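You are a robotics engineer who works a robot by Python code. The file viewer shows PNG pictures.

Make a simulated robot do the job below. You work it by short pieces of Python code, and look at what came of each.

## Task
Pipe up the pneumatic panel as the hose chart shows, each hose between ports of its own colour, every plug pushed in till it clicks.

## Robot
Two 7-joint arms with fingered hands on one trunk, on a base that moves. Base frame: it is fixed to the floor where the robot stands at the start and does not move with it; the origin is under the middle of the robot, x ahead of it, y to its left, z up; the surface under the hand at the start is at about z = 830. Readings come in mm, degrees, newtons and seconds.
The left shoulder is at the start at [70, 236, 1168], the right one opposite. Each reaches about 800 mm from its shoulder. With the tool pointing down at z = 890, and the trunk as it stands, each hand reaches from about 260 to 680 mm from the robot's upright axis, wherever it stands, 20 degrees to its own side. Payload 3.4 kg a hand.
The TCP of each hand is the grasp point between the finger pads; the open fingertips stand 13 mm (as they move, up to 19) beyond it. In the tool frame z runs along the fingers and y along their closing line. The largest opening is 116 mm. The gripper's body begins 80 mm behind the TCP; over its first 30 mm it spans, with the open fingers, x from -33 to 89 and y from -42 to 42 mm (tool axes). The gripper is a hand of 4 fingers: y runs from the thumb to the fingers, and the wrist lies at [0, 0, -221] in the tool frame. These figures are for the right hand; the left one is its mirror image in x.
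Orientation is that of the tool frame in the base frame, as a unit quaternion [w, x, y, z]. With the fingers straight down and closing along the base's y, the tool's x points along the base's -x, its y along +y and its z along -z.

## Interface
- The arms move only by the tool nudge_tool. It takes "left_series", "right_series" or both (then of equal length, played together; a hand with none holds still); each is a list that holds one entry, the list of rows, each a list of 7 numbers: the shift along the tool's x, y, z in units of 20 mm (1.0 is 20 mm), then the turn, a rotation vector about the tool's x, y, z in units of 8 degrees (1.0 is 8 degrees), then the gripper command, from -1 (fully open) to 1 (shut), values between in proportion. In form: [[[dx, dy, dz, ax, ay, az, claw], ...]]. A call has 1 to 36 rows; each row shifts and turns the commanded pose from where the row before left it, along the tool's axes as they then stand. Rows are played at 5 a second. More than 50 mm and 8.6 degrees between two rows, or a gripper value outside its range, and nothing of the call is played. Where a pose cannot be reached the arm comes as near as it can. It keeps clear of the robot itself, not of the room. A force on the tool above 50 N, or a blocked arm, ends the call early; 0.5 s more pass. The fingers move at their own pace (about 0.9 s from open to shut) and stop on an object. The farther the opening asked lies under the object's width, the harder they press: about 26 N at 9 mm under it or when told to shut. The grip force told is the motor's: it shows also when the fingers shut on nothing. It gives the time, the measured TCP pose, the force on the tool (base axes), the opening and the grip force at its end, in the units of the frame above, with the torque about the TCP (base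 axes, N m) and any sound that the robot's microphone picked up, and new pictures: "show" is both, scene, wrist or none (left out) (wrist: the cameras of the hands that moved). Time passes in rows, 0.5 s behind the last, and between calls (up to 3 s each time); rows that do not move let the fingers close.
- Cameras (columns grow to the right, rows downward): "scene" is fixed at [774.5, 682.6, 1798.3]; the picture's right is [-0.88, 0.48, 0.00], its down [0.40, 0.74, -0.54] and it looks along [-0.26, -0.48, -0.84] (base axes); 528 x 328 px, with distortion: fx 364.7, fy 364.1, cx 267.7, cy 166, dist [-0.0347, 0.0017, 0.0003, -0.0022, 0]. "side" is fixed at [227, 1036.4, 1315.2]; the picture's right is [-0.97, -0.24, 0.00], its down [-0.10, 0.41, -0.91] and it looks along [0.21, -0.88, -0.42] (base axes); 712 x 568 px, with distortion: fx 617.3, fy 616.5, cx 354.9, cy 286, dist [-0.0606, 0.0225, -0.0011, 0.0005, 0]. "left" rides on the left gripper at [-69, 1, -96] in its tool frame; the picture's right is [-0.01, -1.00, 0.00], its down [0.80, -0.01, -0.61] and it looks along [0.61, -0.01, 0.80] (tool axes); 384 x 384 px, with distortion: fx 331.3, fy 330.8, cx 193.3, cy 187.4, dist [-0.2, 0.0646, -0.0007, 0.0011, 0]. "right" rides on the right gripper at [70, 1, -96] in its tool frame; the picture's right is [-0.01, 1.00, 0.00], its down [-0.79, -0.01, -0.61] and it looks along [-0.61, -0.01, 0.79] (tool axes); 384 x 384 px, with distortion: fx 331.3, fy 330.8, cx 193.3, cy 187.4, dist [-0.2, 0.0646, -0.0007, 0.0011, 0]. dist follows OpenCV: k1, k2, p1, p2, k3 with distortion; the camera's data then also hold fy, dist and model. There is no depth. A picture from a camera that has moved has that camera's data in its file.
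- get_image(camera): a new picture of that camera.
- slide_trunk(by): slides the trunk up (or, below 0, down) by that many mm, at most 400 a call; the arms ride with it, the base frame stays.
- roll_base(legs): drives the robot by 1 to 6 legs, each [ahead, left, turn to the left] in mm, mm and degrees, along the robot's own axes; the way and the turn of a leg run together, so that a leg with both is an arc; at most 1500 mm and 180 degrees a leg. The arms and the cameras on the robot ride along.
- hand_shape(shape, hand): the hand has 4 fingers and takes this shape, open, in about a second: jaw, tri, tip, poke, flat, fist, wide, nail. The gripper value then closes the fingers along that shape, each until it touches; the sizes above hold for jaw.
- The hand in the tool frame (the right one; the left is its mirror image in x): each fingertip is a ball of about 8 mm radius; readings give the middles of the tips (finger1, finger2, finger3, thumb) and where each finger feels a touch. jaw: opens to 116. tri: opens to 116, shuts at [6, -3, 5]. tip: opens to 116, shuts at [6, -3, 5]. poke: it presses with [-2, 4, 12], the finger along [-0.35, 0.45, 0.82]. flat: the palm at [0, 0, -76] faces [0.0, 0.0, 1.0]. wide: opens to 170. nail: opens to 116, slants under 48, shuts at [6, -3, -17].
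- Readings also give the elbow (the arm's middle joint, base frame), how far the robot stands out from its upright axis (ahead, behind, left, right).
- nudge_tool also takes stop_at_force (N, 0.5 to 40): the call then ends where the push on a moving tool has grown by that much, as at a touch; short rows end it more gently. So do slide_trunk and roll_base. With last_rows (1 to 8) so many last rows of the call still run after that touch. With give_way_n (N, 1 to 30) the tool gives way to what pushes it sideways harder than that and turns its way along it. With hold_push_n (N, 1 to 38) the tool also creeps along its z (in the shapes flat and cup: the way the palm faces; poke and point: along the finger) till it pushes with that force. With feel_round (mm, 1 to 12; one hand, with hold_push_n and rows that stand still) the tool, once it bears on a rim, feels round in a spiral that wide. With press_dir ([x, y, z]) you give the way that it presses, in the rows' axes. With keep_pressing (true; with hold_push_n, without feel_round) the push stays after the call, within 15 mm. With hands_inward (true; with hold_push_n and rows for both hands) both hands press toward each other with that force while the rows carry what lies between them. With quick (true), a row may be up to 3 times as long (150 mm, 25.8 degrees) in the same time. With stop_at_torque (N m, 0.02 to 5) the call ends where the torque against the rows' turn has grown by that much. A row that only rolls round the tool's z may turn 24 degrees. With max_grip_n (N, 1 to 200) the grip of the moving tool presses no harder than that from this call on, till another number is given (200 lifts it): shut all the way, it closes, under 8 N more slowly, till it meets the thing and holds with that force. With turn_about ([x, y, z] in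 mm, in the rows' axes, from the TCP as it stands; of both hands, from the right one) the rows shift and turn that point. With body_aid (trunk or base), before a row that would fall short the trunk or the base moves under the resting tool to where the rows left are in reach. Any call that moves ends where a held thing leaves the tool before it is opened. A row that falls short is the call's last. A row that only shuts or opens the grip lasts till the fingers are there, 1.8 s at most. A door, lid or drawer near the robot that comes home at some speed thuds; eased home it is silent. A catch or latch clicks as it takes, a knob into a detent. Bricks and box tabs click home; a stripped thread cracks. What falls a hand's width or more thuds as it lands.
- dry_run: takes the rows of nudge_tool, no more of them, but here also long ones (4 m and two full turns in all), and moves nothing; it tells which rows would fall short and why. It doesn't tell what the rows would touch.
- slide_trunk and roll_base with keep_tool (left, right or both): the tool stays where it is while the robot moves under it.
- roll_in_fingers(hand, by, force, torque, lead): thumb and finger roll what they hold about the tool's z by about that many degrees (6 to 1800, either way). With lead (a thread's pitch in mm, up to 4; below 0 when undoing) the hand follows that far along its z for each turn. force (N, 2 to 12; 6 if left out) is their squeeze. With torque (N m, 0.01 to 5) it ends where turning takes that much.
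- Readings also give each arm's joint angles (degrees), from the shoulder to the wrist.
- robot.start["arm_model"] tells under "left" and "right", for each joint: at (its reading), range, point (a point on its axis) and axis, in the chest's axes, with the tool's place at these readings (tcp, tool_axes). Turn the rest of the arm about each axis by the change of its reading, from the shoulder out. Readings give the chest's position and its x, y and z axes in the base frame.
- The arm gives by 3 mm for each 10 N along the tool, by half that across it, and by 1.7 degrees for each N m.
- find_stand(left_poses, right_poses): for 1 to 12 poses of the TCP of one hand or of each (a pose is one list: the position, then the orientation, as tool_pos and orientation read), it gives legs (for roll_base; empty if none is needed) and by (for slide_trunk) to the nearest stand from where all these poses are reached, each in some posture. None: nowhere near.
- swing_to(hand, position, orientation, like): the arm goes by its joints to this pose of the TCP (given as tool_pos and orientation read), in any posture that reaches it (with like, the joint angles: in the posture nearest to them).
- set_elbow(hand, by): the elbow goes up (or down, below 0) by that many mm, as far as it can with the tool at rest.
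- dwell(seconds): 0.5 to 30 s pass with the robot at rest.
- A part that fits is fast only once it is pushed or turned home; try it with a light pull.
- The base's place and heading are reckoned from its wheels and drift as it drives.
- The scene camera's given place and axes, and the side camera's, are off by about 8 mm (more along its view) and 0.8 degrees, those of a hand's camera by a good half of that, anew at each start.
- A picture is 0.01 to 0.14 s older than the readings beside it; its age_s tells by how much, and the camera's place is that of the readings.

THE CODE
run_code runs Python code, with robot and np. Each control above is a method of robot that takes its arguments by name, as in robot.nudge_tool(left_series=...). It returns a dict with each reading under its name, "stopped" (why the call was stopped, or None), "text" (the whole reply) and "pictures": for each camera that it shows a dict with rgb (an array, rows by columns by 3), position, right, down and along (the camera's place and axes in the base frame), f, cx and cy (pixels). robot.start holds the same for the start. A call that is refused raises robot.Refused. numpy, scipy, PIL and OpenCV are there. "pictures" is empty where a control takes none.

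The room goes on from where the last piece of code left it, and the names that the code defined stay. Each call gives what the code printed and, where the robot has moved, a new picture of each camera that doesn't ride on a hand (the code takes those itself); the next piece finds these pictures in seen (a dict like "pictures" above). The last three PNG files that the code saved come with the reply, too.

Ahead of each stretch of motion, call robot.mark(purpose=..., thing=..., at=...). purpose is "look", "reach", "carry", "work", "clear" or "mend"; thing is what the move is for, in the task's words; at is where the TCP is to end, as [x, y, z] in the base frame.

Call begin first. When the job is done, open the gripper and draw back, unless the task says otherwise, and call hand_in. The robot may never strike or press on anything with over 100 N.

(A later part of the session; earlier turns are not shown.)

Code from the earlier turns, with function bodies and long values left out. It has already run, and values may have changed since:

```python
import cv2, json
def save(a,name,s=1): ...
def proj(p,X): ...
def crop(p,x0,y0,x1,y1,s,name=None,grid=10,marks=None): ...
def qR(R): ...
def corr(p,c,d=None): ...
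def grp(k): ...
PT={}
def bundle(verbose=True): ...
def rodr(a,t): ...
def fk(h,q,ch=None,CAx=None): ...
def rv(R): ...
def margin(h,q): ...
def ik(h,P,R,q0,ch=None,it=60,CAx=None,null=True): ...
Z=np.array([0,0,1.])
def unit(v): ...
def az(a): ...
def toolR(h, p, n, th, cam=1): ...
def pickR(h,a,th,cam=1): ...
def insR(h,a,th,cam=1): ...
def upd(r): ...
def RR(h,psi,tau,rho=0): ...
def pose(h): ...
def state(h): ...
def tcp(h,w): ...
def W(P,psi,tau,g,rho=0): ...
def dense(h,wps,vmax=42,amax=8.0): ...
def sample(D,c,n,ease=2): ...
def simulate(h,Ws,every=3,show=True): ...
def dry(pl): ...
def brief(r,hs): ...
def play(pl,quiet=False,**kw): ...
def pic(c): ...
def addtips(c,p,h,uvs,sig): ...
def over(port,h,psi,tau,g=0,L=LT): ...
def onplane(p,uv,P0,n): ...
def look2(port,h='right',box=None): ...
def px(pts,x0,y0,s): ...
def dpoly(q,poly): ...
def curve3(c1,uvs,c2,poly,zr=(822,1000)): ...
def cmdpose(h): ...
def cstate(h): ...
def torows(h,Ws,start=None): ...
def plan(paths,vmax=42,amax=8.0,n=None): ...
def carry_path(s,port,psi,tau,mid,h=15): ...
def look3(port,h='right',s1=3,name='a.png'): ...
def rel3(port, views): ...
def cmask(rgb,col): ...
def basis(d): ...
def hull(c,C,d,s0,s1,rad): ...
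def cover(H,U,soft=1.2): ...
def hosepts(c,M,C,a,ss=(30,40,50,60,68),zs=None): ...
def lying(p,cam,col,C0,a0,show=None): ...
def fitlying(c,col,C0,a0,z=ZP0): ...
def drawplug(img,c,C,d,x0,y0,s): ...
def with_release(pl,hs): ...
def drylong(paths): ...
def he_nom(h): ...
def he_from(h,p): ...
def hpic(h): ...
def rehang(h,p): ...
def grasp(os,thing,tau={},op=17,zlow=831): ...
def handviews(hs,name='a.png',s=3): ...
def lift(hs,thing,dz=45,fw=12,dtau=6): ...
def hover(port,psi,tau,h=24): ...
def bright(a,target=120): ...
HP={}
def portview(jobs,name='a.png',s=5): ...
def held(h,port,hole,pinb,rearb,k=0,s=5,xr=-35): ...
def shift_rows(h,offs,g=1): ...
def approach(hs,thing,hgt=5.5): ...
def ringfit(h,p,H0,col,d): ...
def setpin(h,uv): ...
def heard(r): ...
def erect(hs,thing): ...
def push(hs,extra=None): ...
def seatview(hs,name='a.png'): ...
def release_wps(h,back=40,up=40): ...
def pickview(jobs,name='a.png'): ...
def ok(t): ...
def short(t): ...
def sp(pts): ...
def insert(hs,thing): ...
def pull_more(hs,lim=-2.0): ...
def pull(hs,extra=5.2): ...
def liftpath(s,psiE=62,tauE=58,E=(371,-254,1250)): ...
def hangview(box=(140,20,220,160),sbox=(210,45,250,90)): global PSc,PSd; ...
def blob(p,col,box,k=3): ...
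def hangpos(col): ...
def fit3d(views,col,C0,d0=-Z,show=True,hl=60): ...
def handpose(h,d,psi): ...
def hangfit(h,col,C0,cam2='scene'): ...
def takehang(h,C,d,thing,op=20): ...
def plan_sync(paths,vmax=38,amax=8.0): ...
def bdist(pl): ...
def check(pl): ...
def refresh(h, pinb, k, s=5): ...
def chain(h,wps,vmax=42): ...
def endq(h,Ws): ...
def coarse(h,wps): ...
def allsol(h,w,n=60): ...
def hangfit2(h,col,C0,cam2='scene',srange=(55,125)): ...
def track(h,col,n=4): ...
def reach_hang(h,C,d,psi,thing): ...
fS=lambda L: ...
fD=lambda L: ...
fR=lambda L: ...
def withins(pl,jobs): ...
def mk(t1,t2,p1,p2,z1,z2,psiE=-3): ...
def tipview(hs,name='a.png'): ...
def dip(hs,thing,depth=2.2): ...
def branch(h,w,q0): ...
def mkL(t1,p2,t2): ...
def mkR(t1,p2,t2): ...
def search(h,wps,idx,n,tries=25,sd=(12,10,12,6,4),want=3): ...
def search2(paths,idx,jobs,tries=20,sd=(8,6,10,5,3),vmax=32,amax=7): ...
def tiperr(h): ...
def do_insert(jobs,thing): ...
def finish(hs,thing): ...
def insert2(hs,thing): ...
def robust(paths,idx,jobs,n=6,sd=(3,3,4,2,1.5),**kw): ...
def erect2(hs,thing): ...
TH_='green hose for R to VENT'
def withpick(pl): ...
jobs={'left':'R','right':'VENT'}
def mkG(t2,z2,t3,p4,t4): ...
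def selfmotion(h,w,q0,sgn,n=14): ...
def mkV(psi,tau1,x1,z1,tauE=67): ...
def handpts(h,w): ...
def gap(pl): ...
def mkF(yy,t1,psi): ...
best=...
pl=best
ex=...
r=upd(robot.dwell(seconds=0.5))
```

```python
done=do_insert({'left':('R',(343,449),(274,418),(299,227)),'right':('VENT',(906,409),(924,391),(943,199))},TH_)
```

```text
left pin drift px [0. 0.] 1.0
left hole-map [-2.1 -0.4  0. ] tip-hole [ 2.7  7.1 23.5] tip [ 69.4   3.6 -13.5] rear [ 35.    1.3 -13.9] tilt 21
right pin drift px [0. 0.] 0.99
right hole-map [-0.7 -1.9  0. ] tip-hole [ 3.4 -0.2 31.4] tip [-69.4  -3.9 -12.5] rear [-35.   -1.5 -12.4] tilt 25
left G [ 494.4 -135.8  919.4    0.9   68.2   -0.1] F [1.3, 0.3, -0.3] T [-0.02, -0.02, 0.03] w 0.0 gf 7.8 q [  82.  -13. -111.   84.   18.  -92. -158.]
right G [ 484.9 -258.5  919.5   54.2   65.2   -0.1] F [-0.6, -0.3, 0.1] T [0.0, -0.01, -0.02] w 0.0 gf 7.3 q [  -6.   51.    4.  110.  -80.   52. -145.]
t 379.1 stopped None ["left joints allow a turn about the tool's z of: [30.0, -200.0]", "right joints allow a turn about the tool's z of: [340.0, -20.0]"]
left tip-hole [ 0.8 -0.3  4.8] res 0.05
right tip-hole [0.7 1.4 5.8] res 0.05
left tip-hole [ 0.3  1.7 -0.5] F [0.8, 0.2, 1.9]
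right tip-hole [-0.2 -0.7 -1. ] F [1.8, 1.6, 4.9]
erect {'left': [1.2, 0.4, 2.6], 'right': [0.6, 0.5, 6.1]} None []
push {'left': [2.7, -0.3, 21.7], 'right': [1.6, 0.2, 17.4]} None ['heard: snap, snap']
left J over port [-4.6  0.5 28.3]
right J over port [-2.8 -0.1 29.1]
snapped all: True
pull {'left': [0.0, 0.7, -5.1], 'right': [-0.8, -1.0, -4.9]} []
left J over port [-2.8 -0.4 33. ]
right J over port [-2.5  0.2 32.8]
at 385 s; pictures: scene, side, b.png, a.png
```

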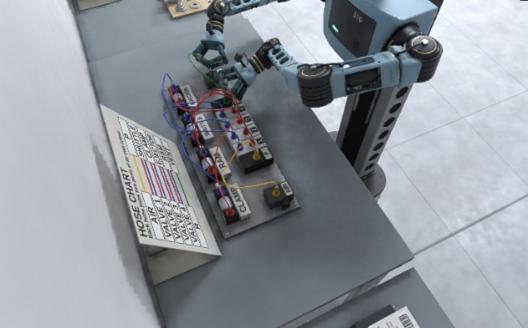

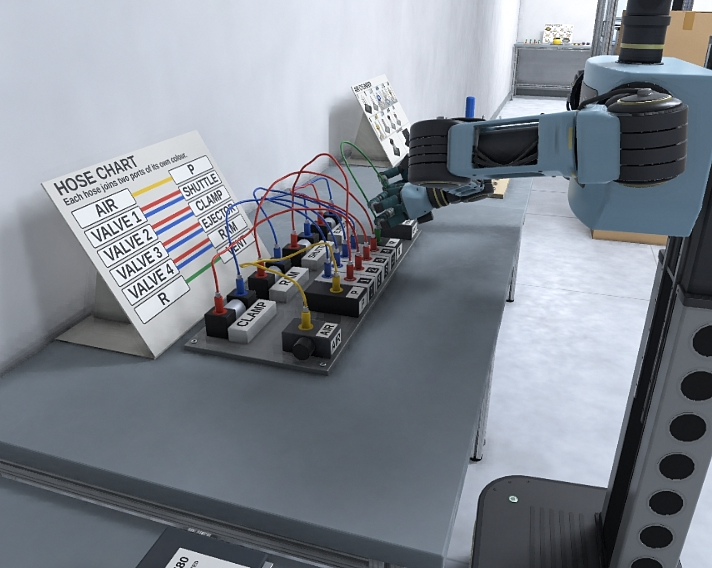

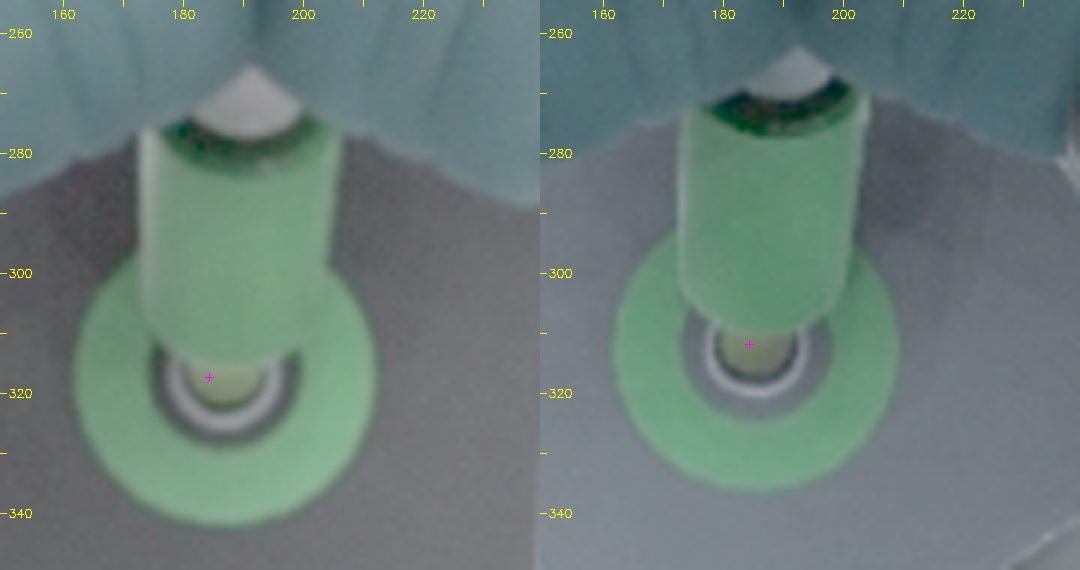

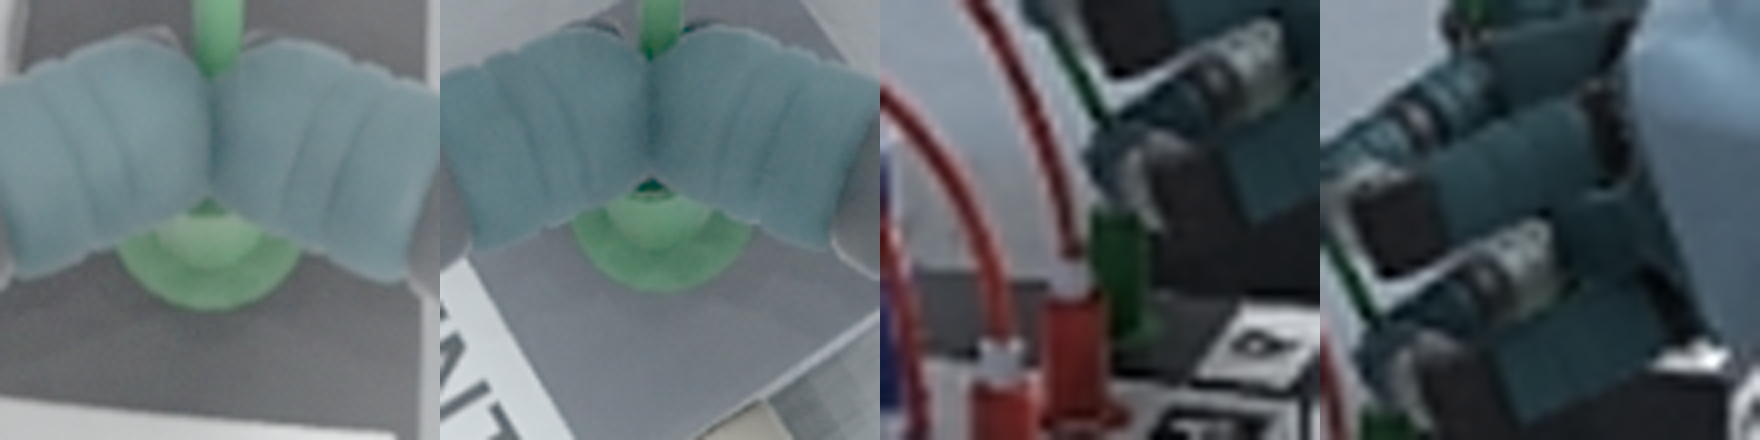

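```python
sL=cstate('left')
wL=[W(sL[:3]+[-5,0,3],sL[3],sL[4],22),W(sL[:3]+[-38,8,35],sL[3]-3,sL[4],24),W([410,-70,975],-38,72,40),W([375,0,985],-72,72,80),W([345,90,1000],-84,55,116)]
wR=release_wps('right',48,35)+[W([405,-365,985],52,63,70),W([375,-410,1015],48,56,116)]
pl=plan({'left':wL,'right':wR},n=18); pr_=with_release(pl,['left','right'])
print(short(dry(pr_)),gap(pr_)); res=search('left',wL,[2,3],18,tries=6,want=6,sd=(4,4,4,2,1.5))
```

```text
['every row is in reach'] [ 33.  33.  34.  34.  51.  70.  88. 106. 126. 148. 170. 193. 218. 244. 275. 312. 344. 373. 393. 404.]
left ok 6 of 6 [6, 5, 6, 6, 6, 6]
at 385 s; pictures: scene, side
```

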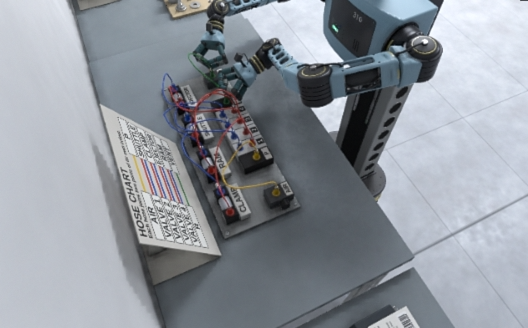

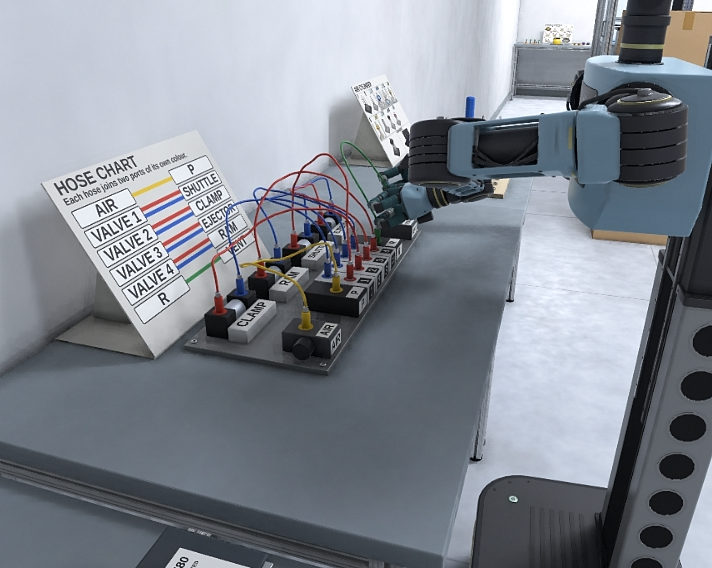

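```python
robot.mark(purpose='clear',thing=TH_,at=tcp('left',pl['left'][-1])[0].tolist())
r=play(pr_); print(heard(r))
ps=pic('scene'); pd=pic('side')
crop(ps,150,45,310,240,6,'a.png',grid=0); crop(pd,190,120,430,380,4.5,'b.png',grid=0)
save(np.hstack([hpic('left')['rgb'],hpic('right')['rgb']]),'c.png',2)
```

```text
left G [344.7  89.7 999.6 -84.   55.1  -0.1] F [0.2, 0.2, 0.3] T [0.06, 0.0, 0.0] w 114.9 gf 0.0 q [ 114.   75. -123.  138.  -57.   32. -135.]
right G [ 375.3 -410.2 1015.6   47.8   55.9    0.3] F [0.0, -0.2, 0.3] T [-0.02, 0.0, -0.02] w 116.2 gf 0.1 q [ -34.   50.   56.  117.  -71.   80. -140.]
t 390.9 stopped None ["left joints allow a turn about the tool's z of: [40.0, -320.0]", "right joints allow a turn about the tool's z of: [320.0, -30.0]"]
[]
at 391 s; pictures: scene, side, a.png, b.png, c.png
```

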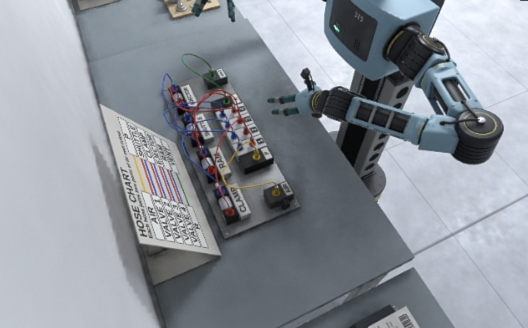

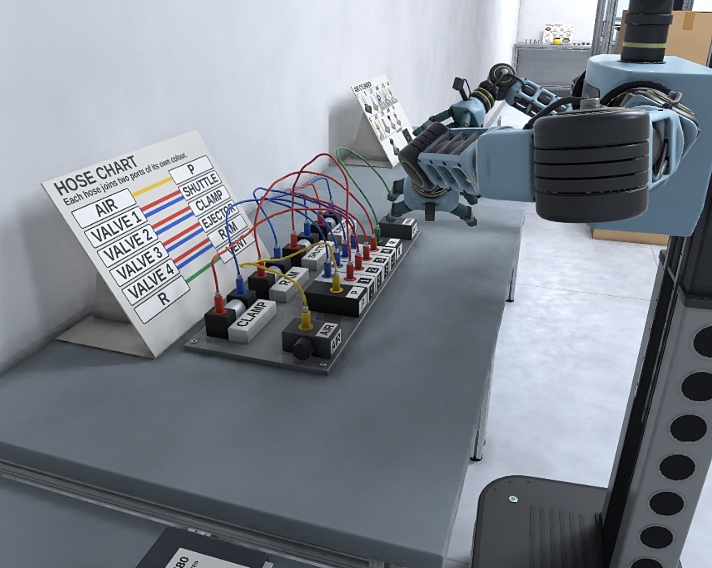

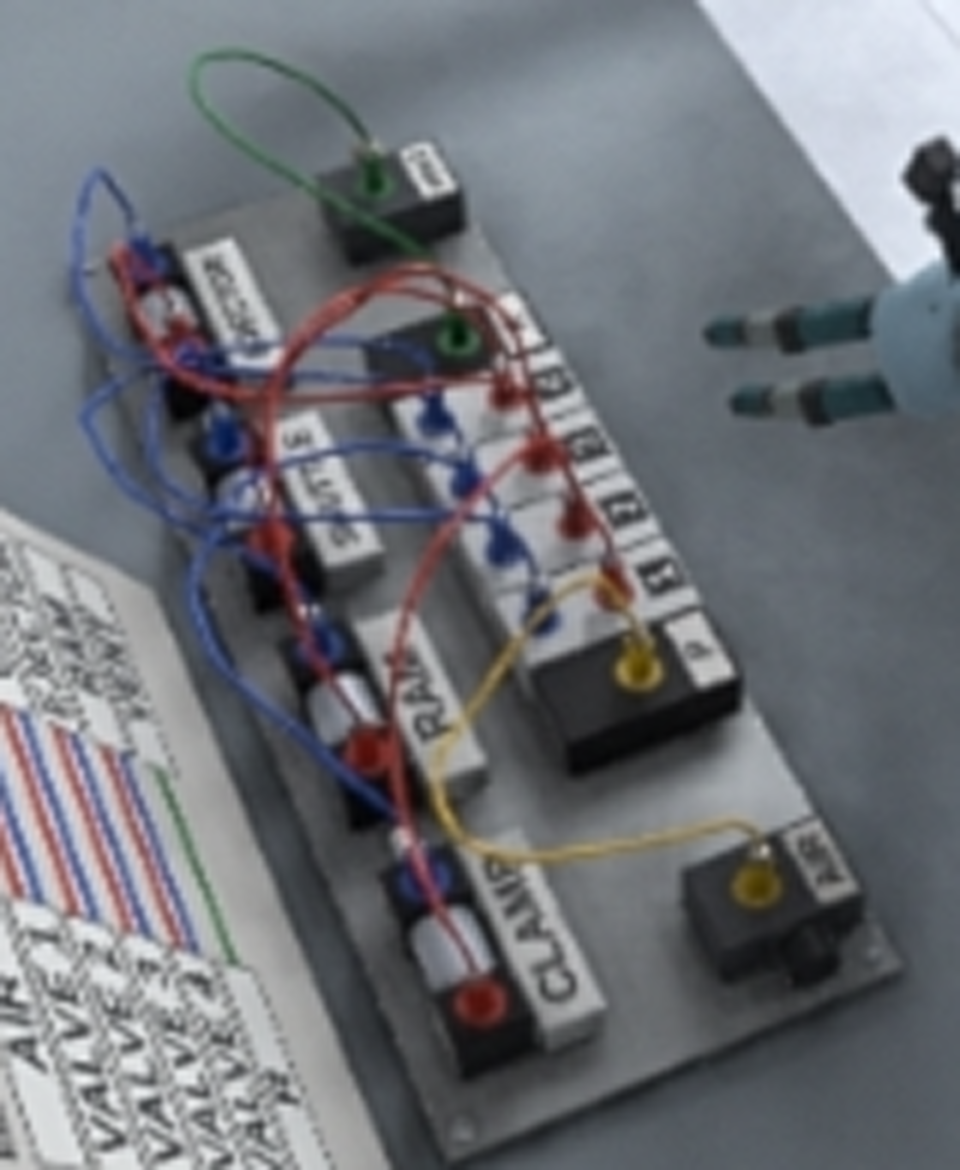

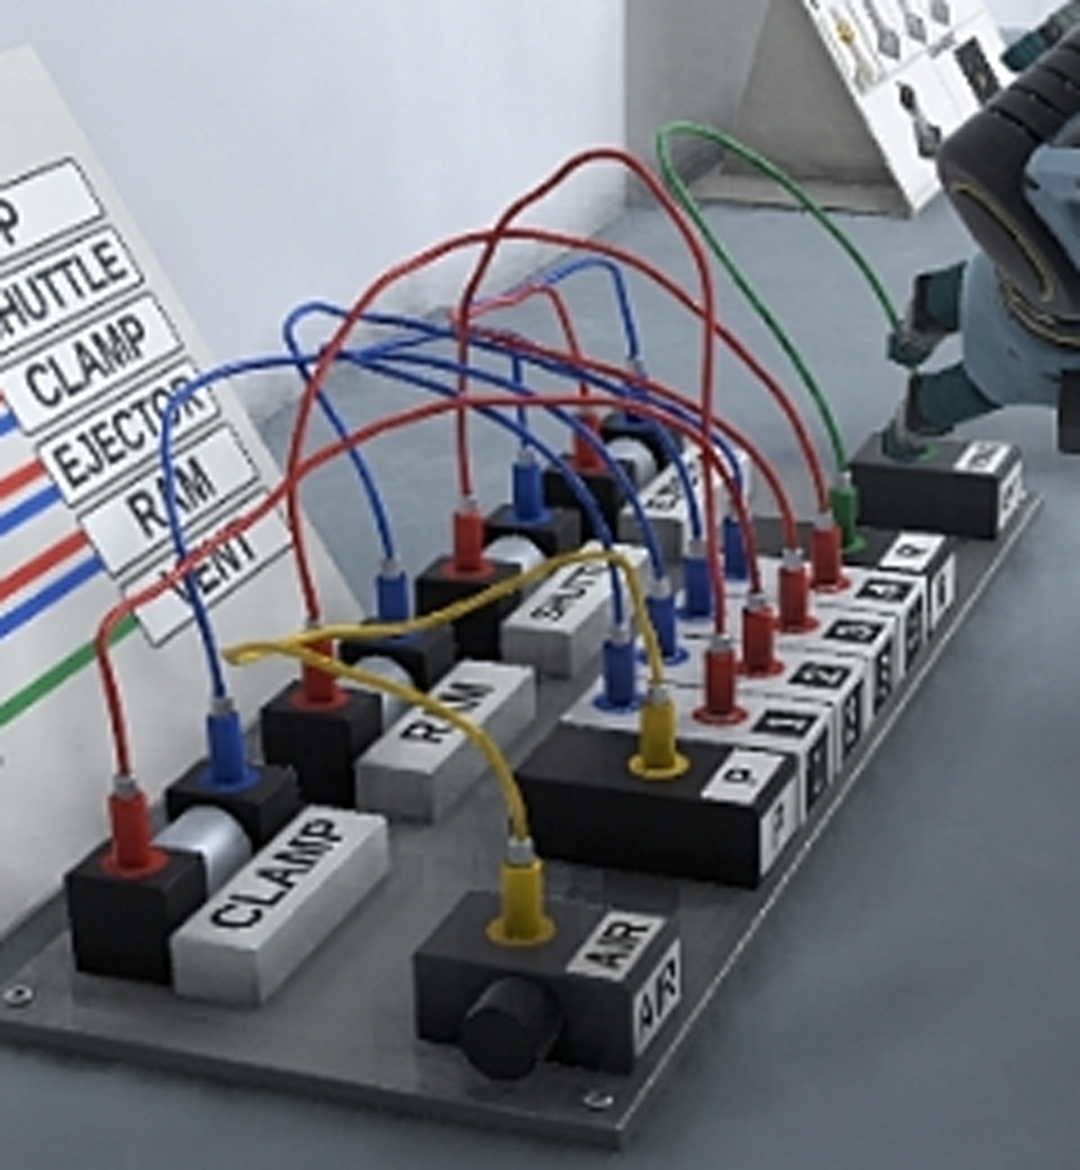

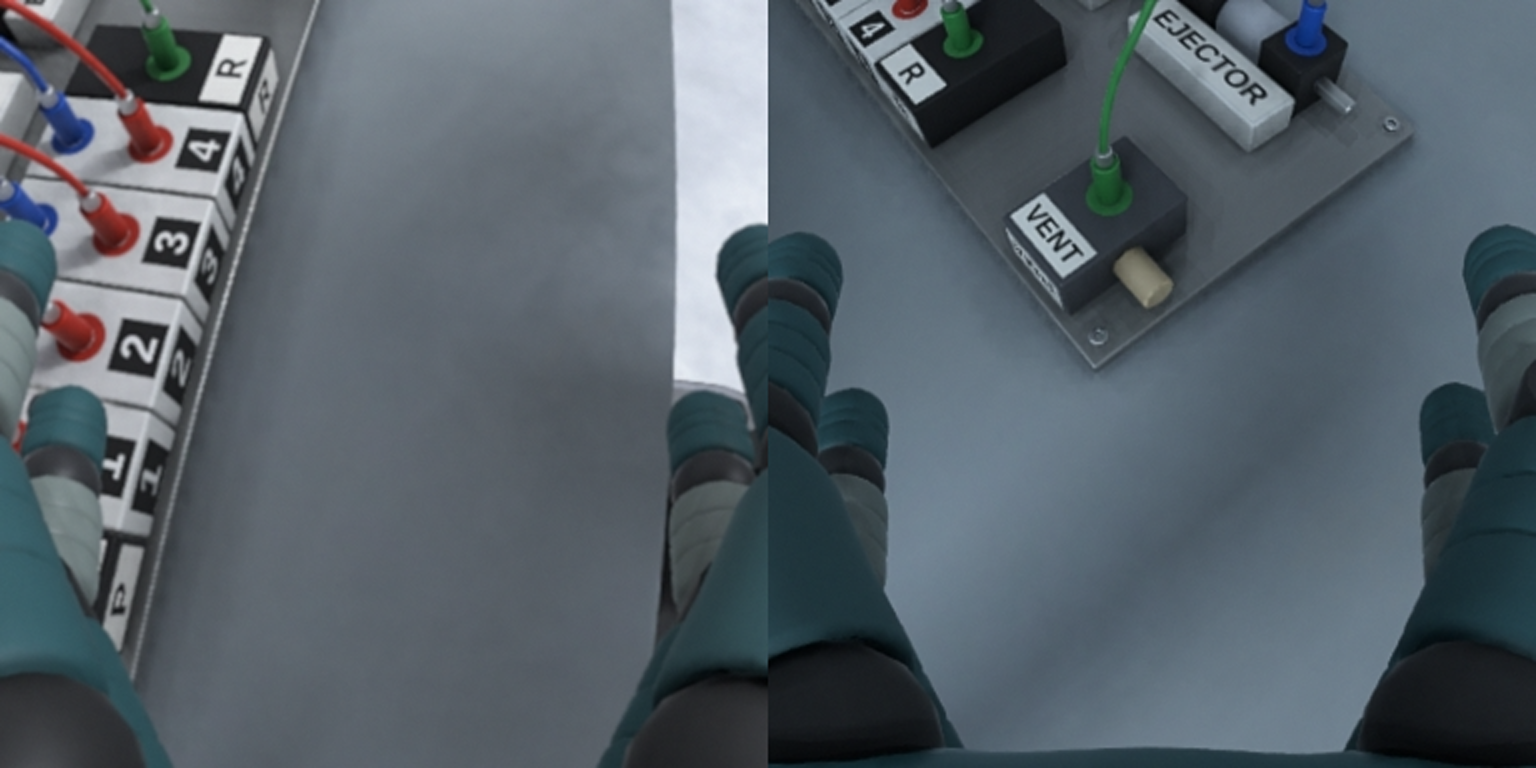

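```python
pd=pic('side'); c=corr(pd,'side'); ims=[]
names=['AIR','P','r1','b1','r2','b2','r3','b3','r4','b4','R','VENT','CLr','CLb','RAr','RAb','SHr','SHb','EJr','EJb']
for n in names:
    u,v=proj(c,PT[n]).round().astype(int); im=crop(pd,u-14,v-28,u+14,v+8,7,grid=0,marks=proj(c,[PT[n]+24*Z])).copy(); cv2.putText(im,n,(3,16),0,.6,(255,255,0),2); ims.append(im)
save(np.vstack([np.hstack(ims[i:i+7]+[np.zeros_like(ims[0])]*(7-len(ims[i:i+7]))) for i in (0,7,14)]),'a.png')
crop(pd,35,120,280,365,4,'b.png',grid=0)
```

```text
at 391 s; pictures: a.png, b.png
```

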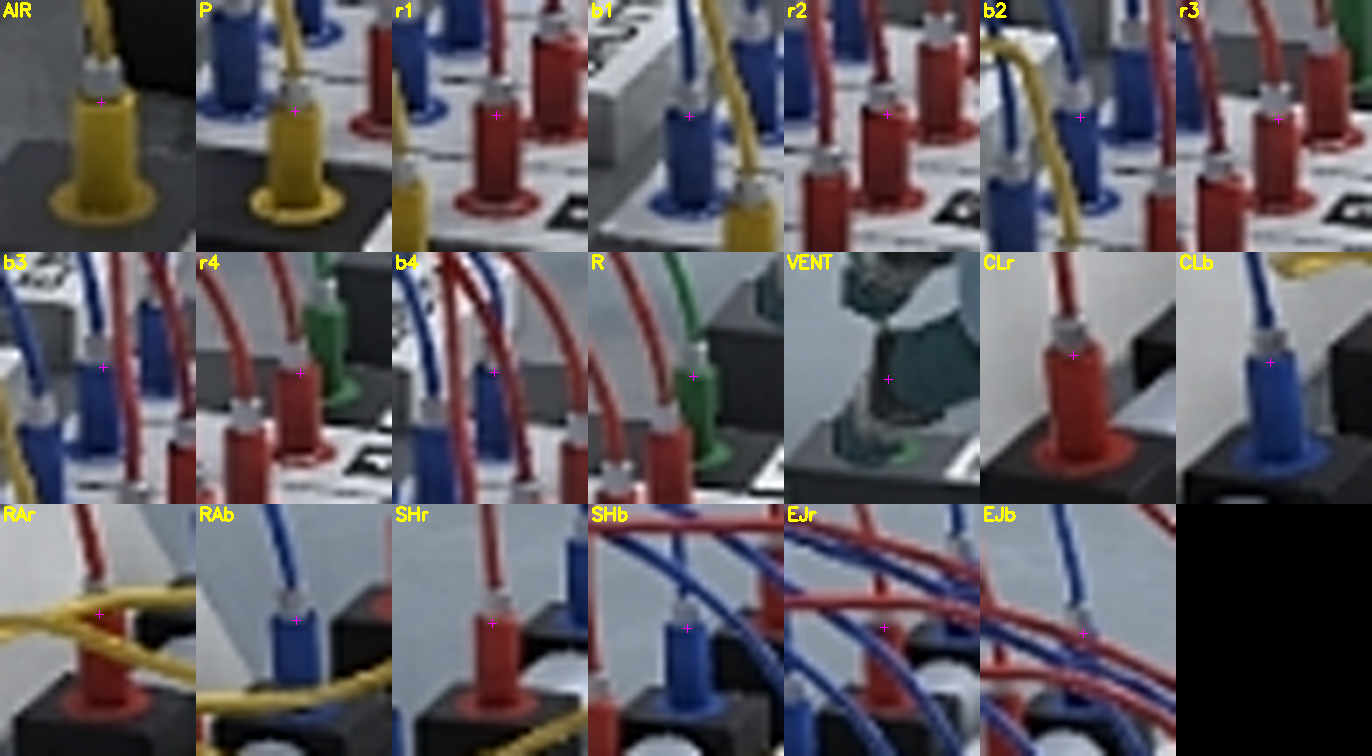

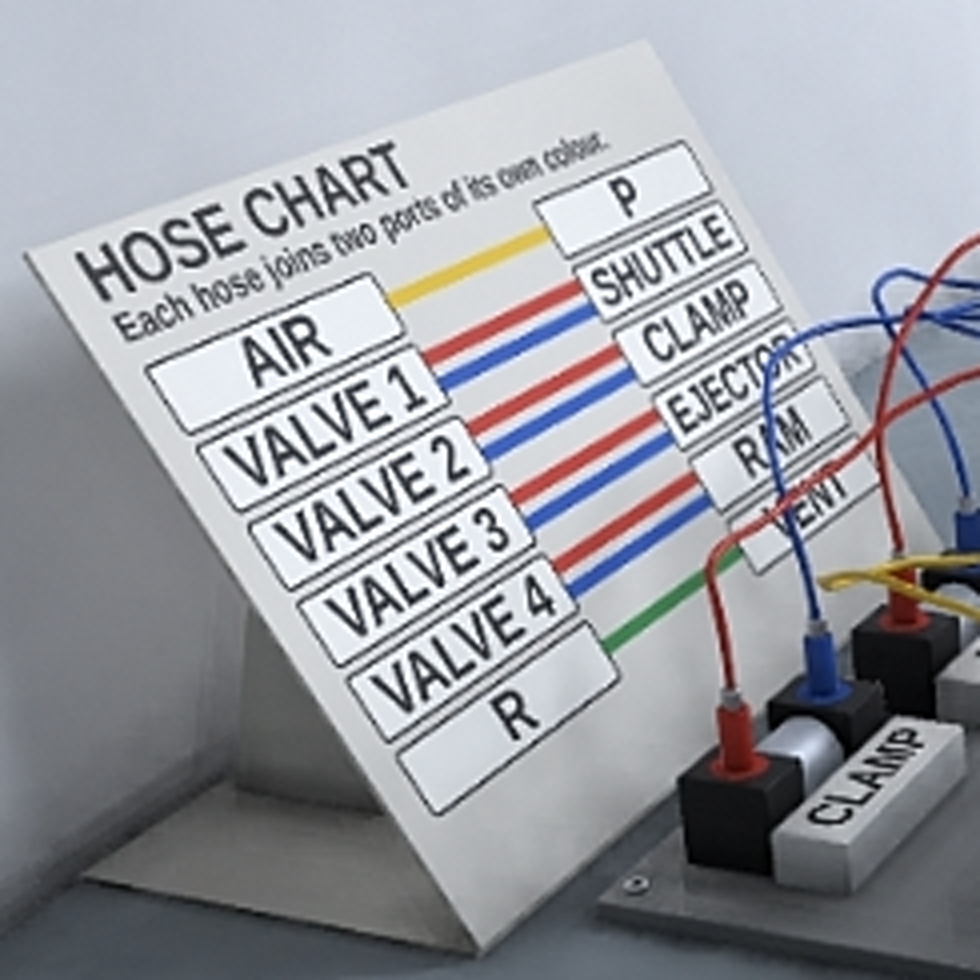

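Request:
hand_in()

```text
Handed in.
```

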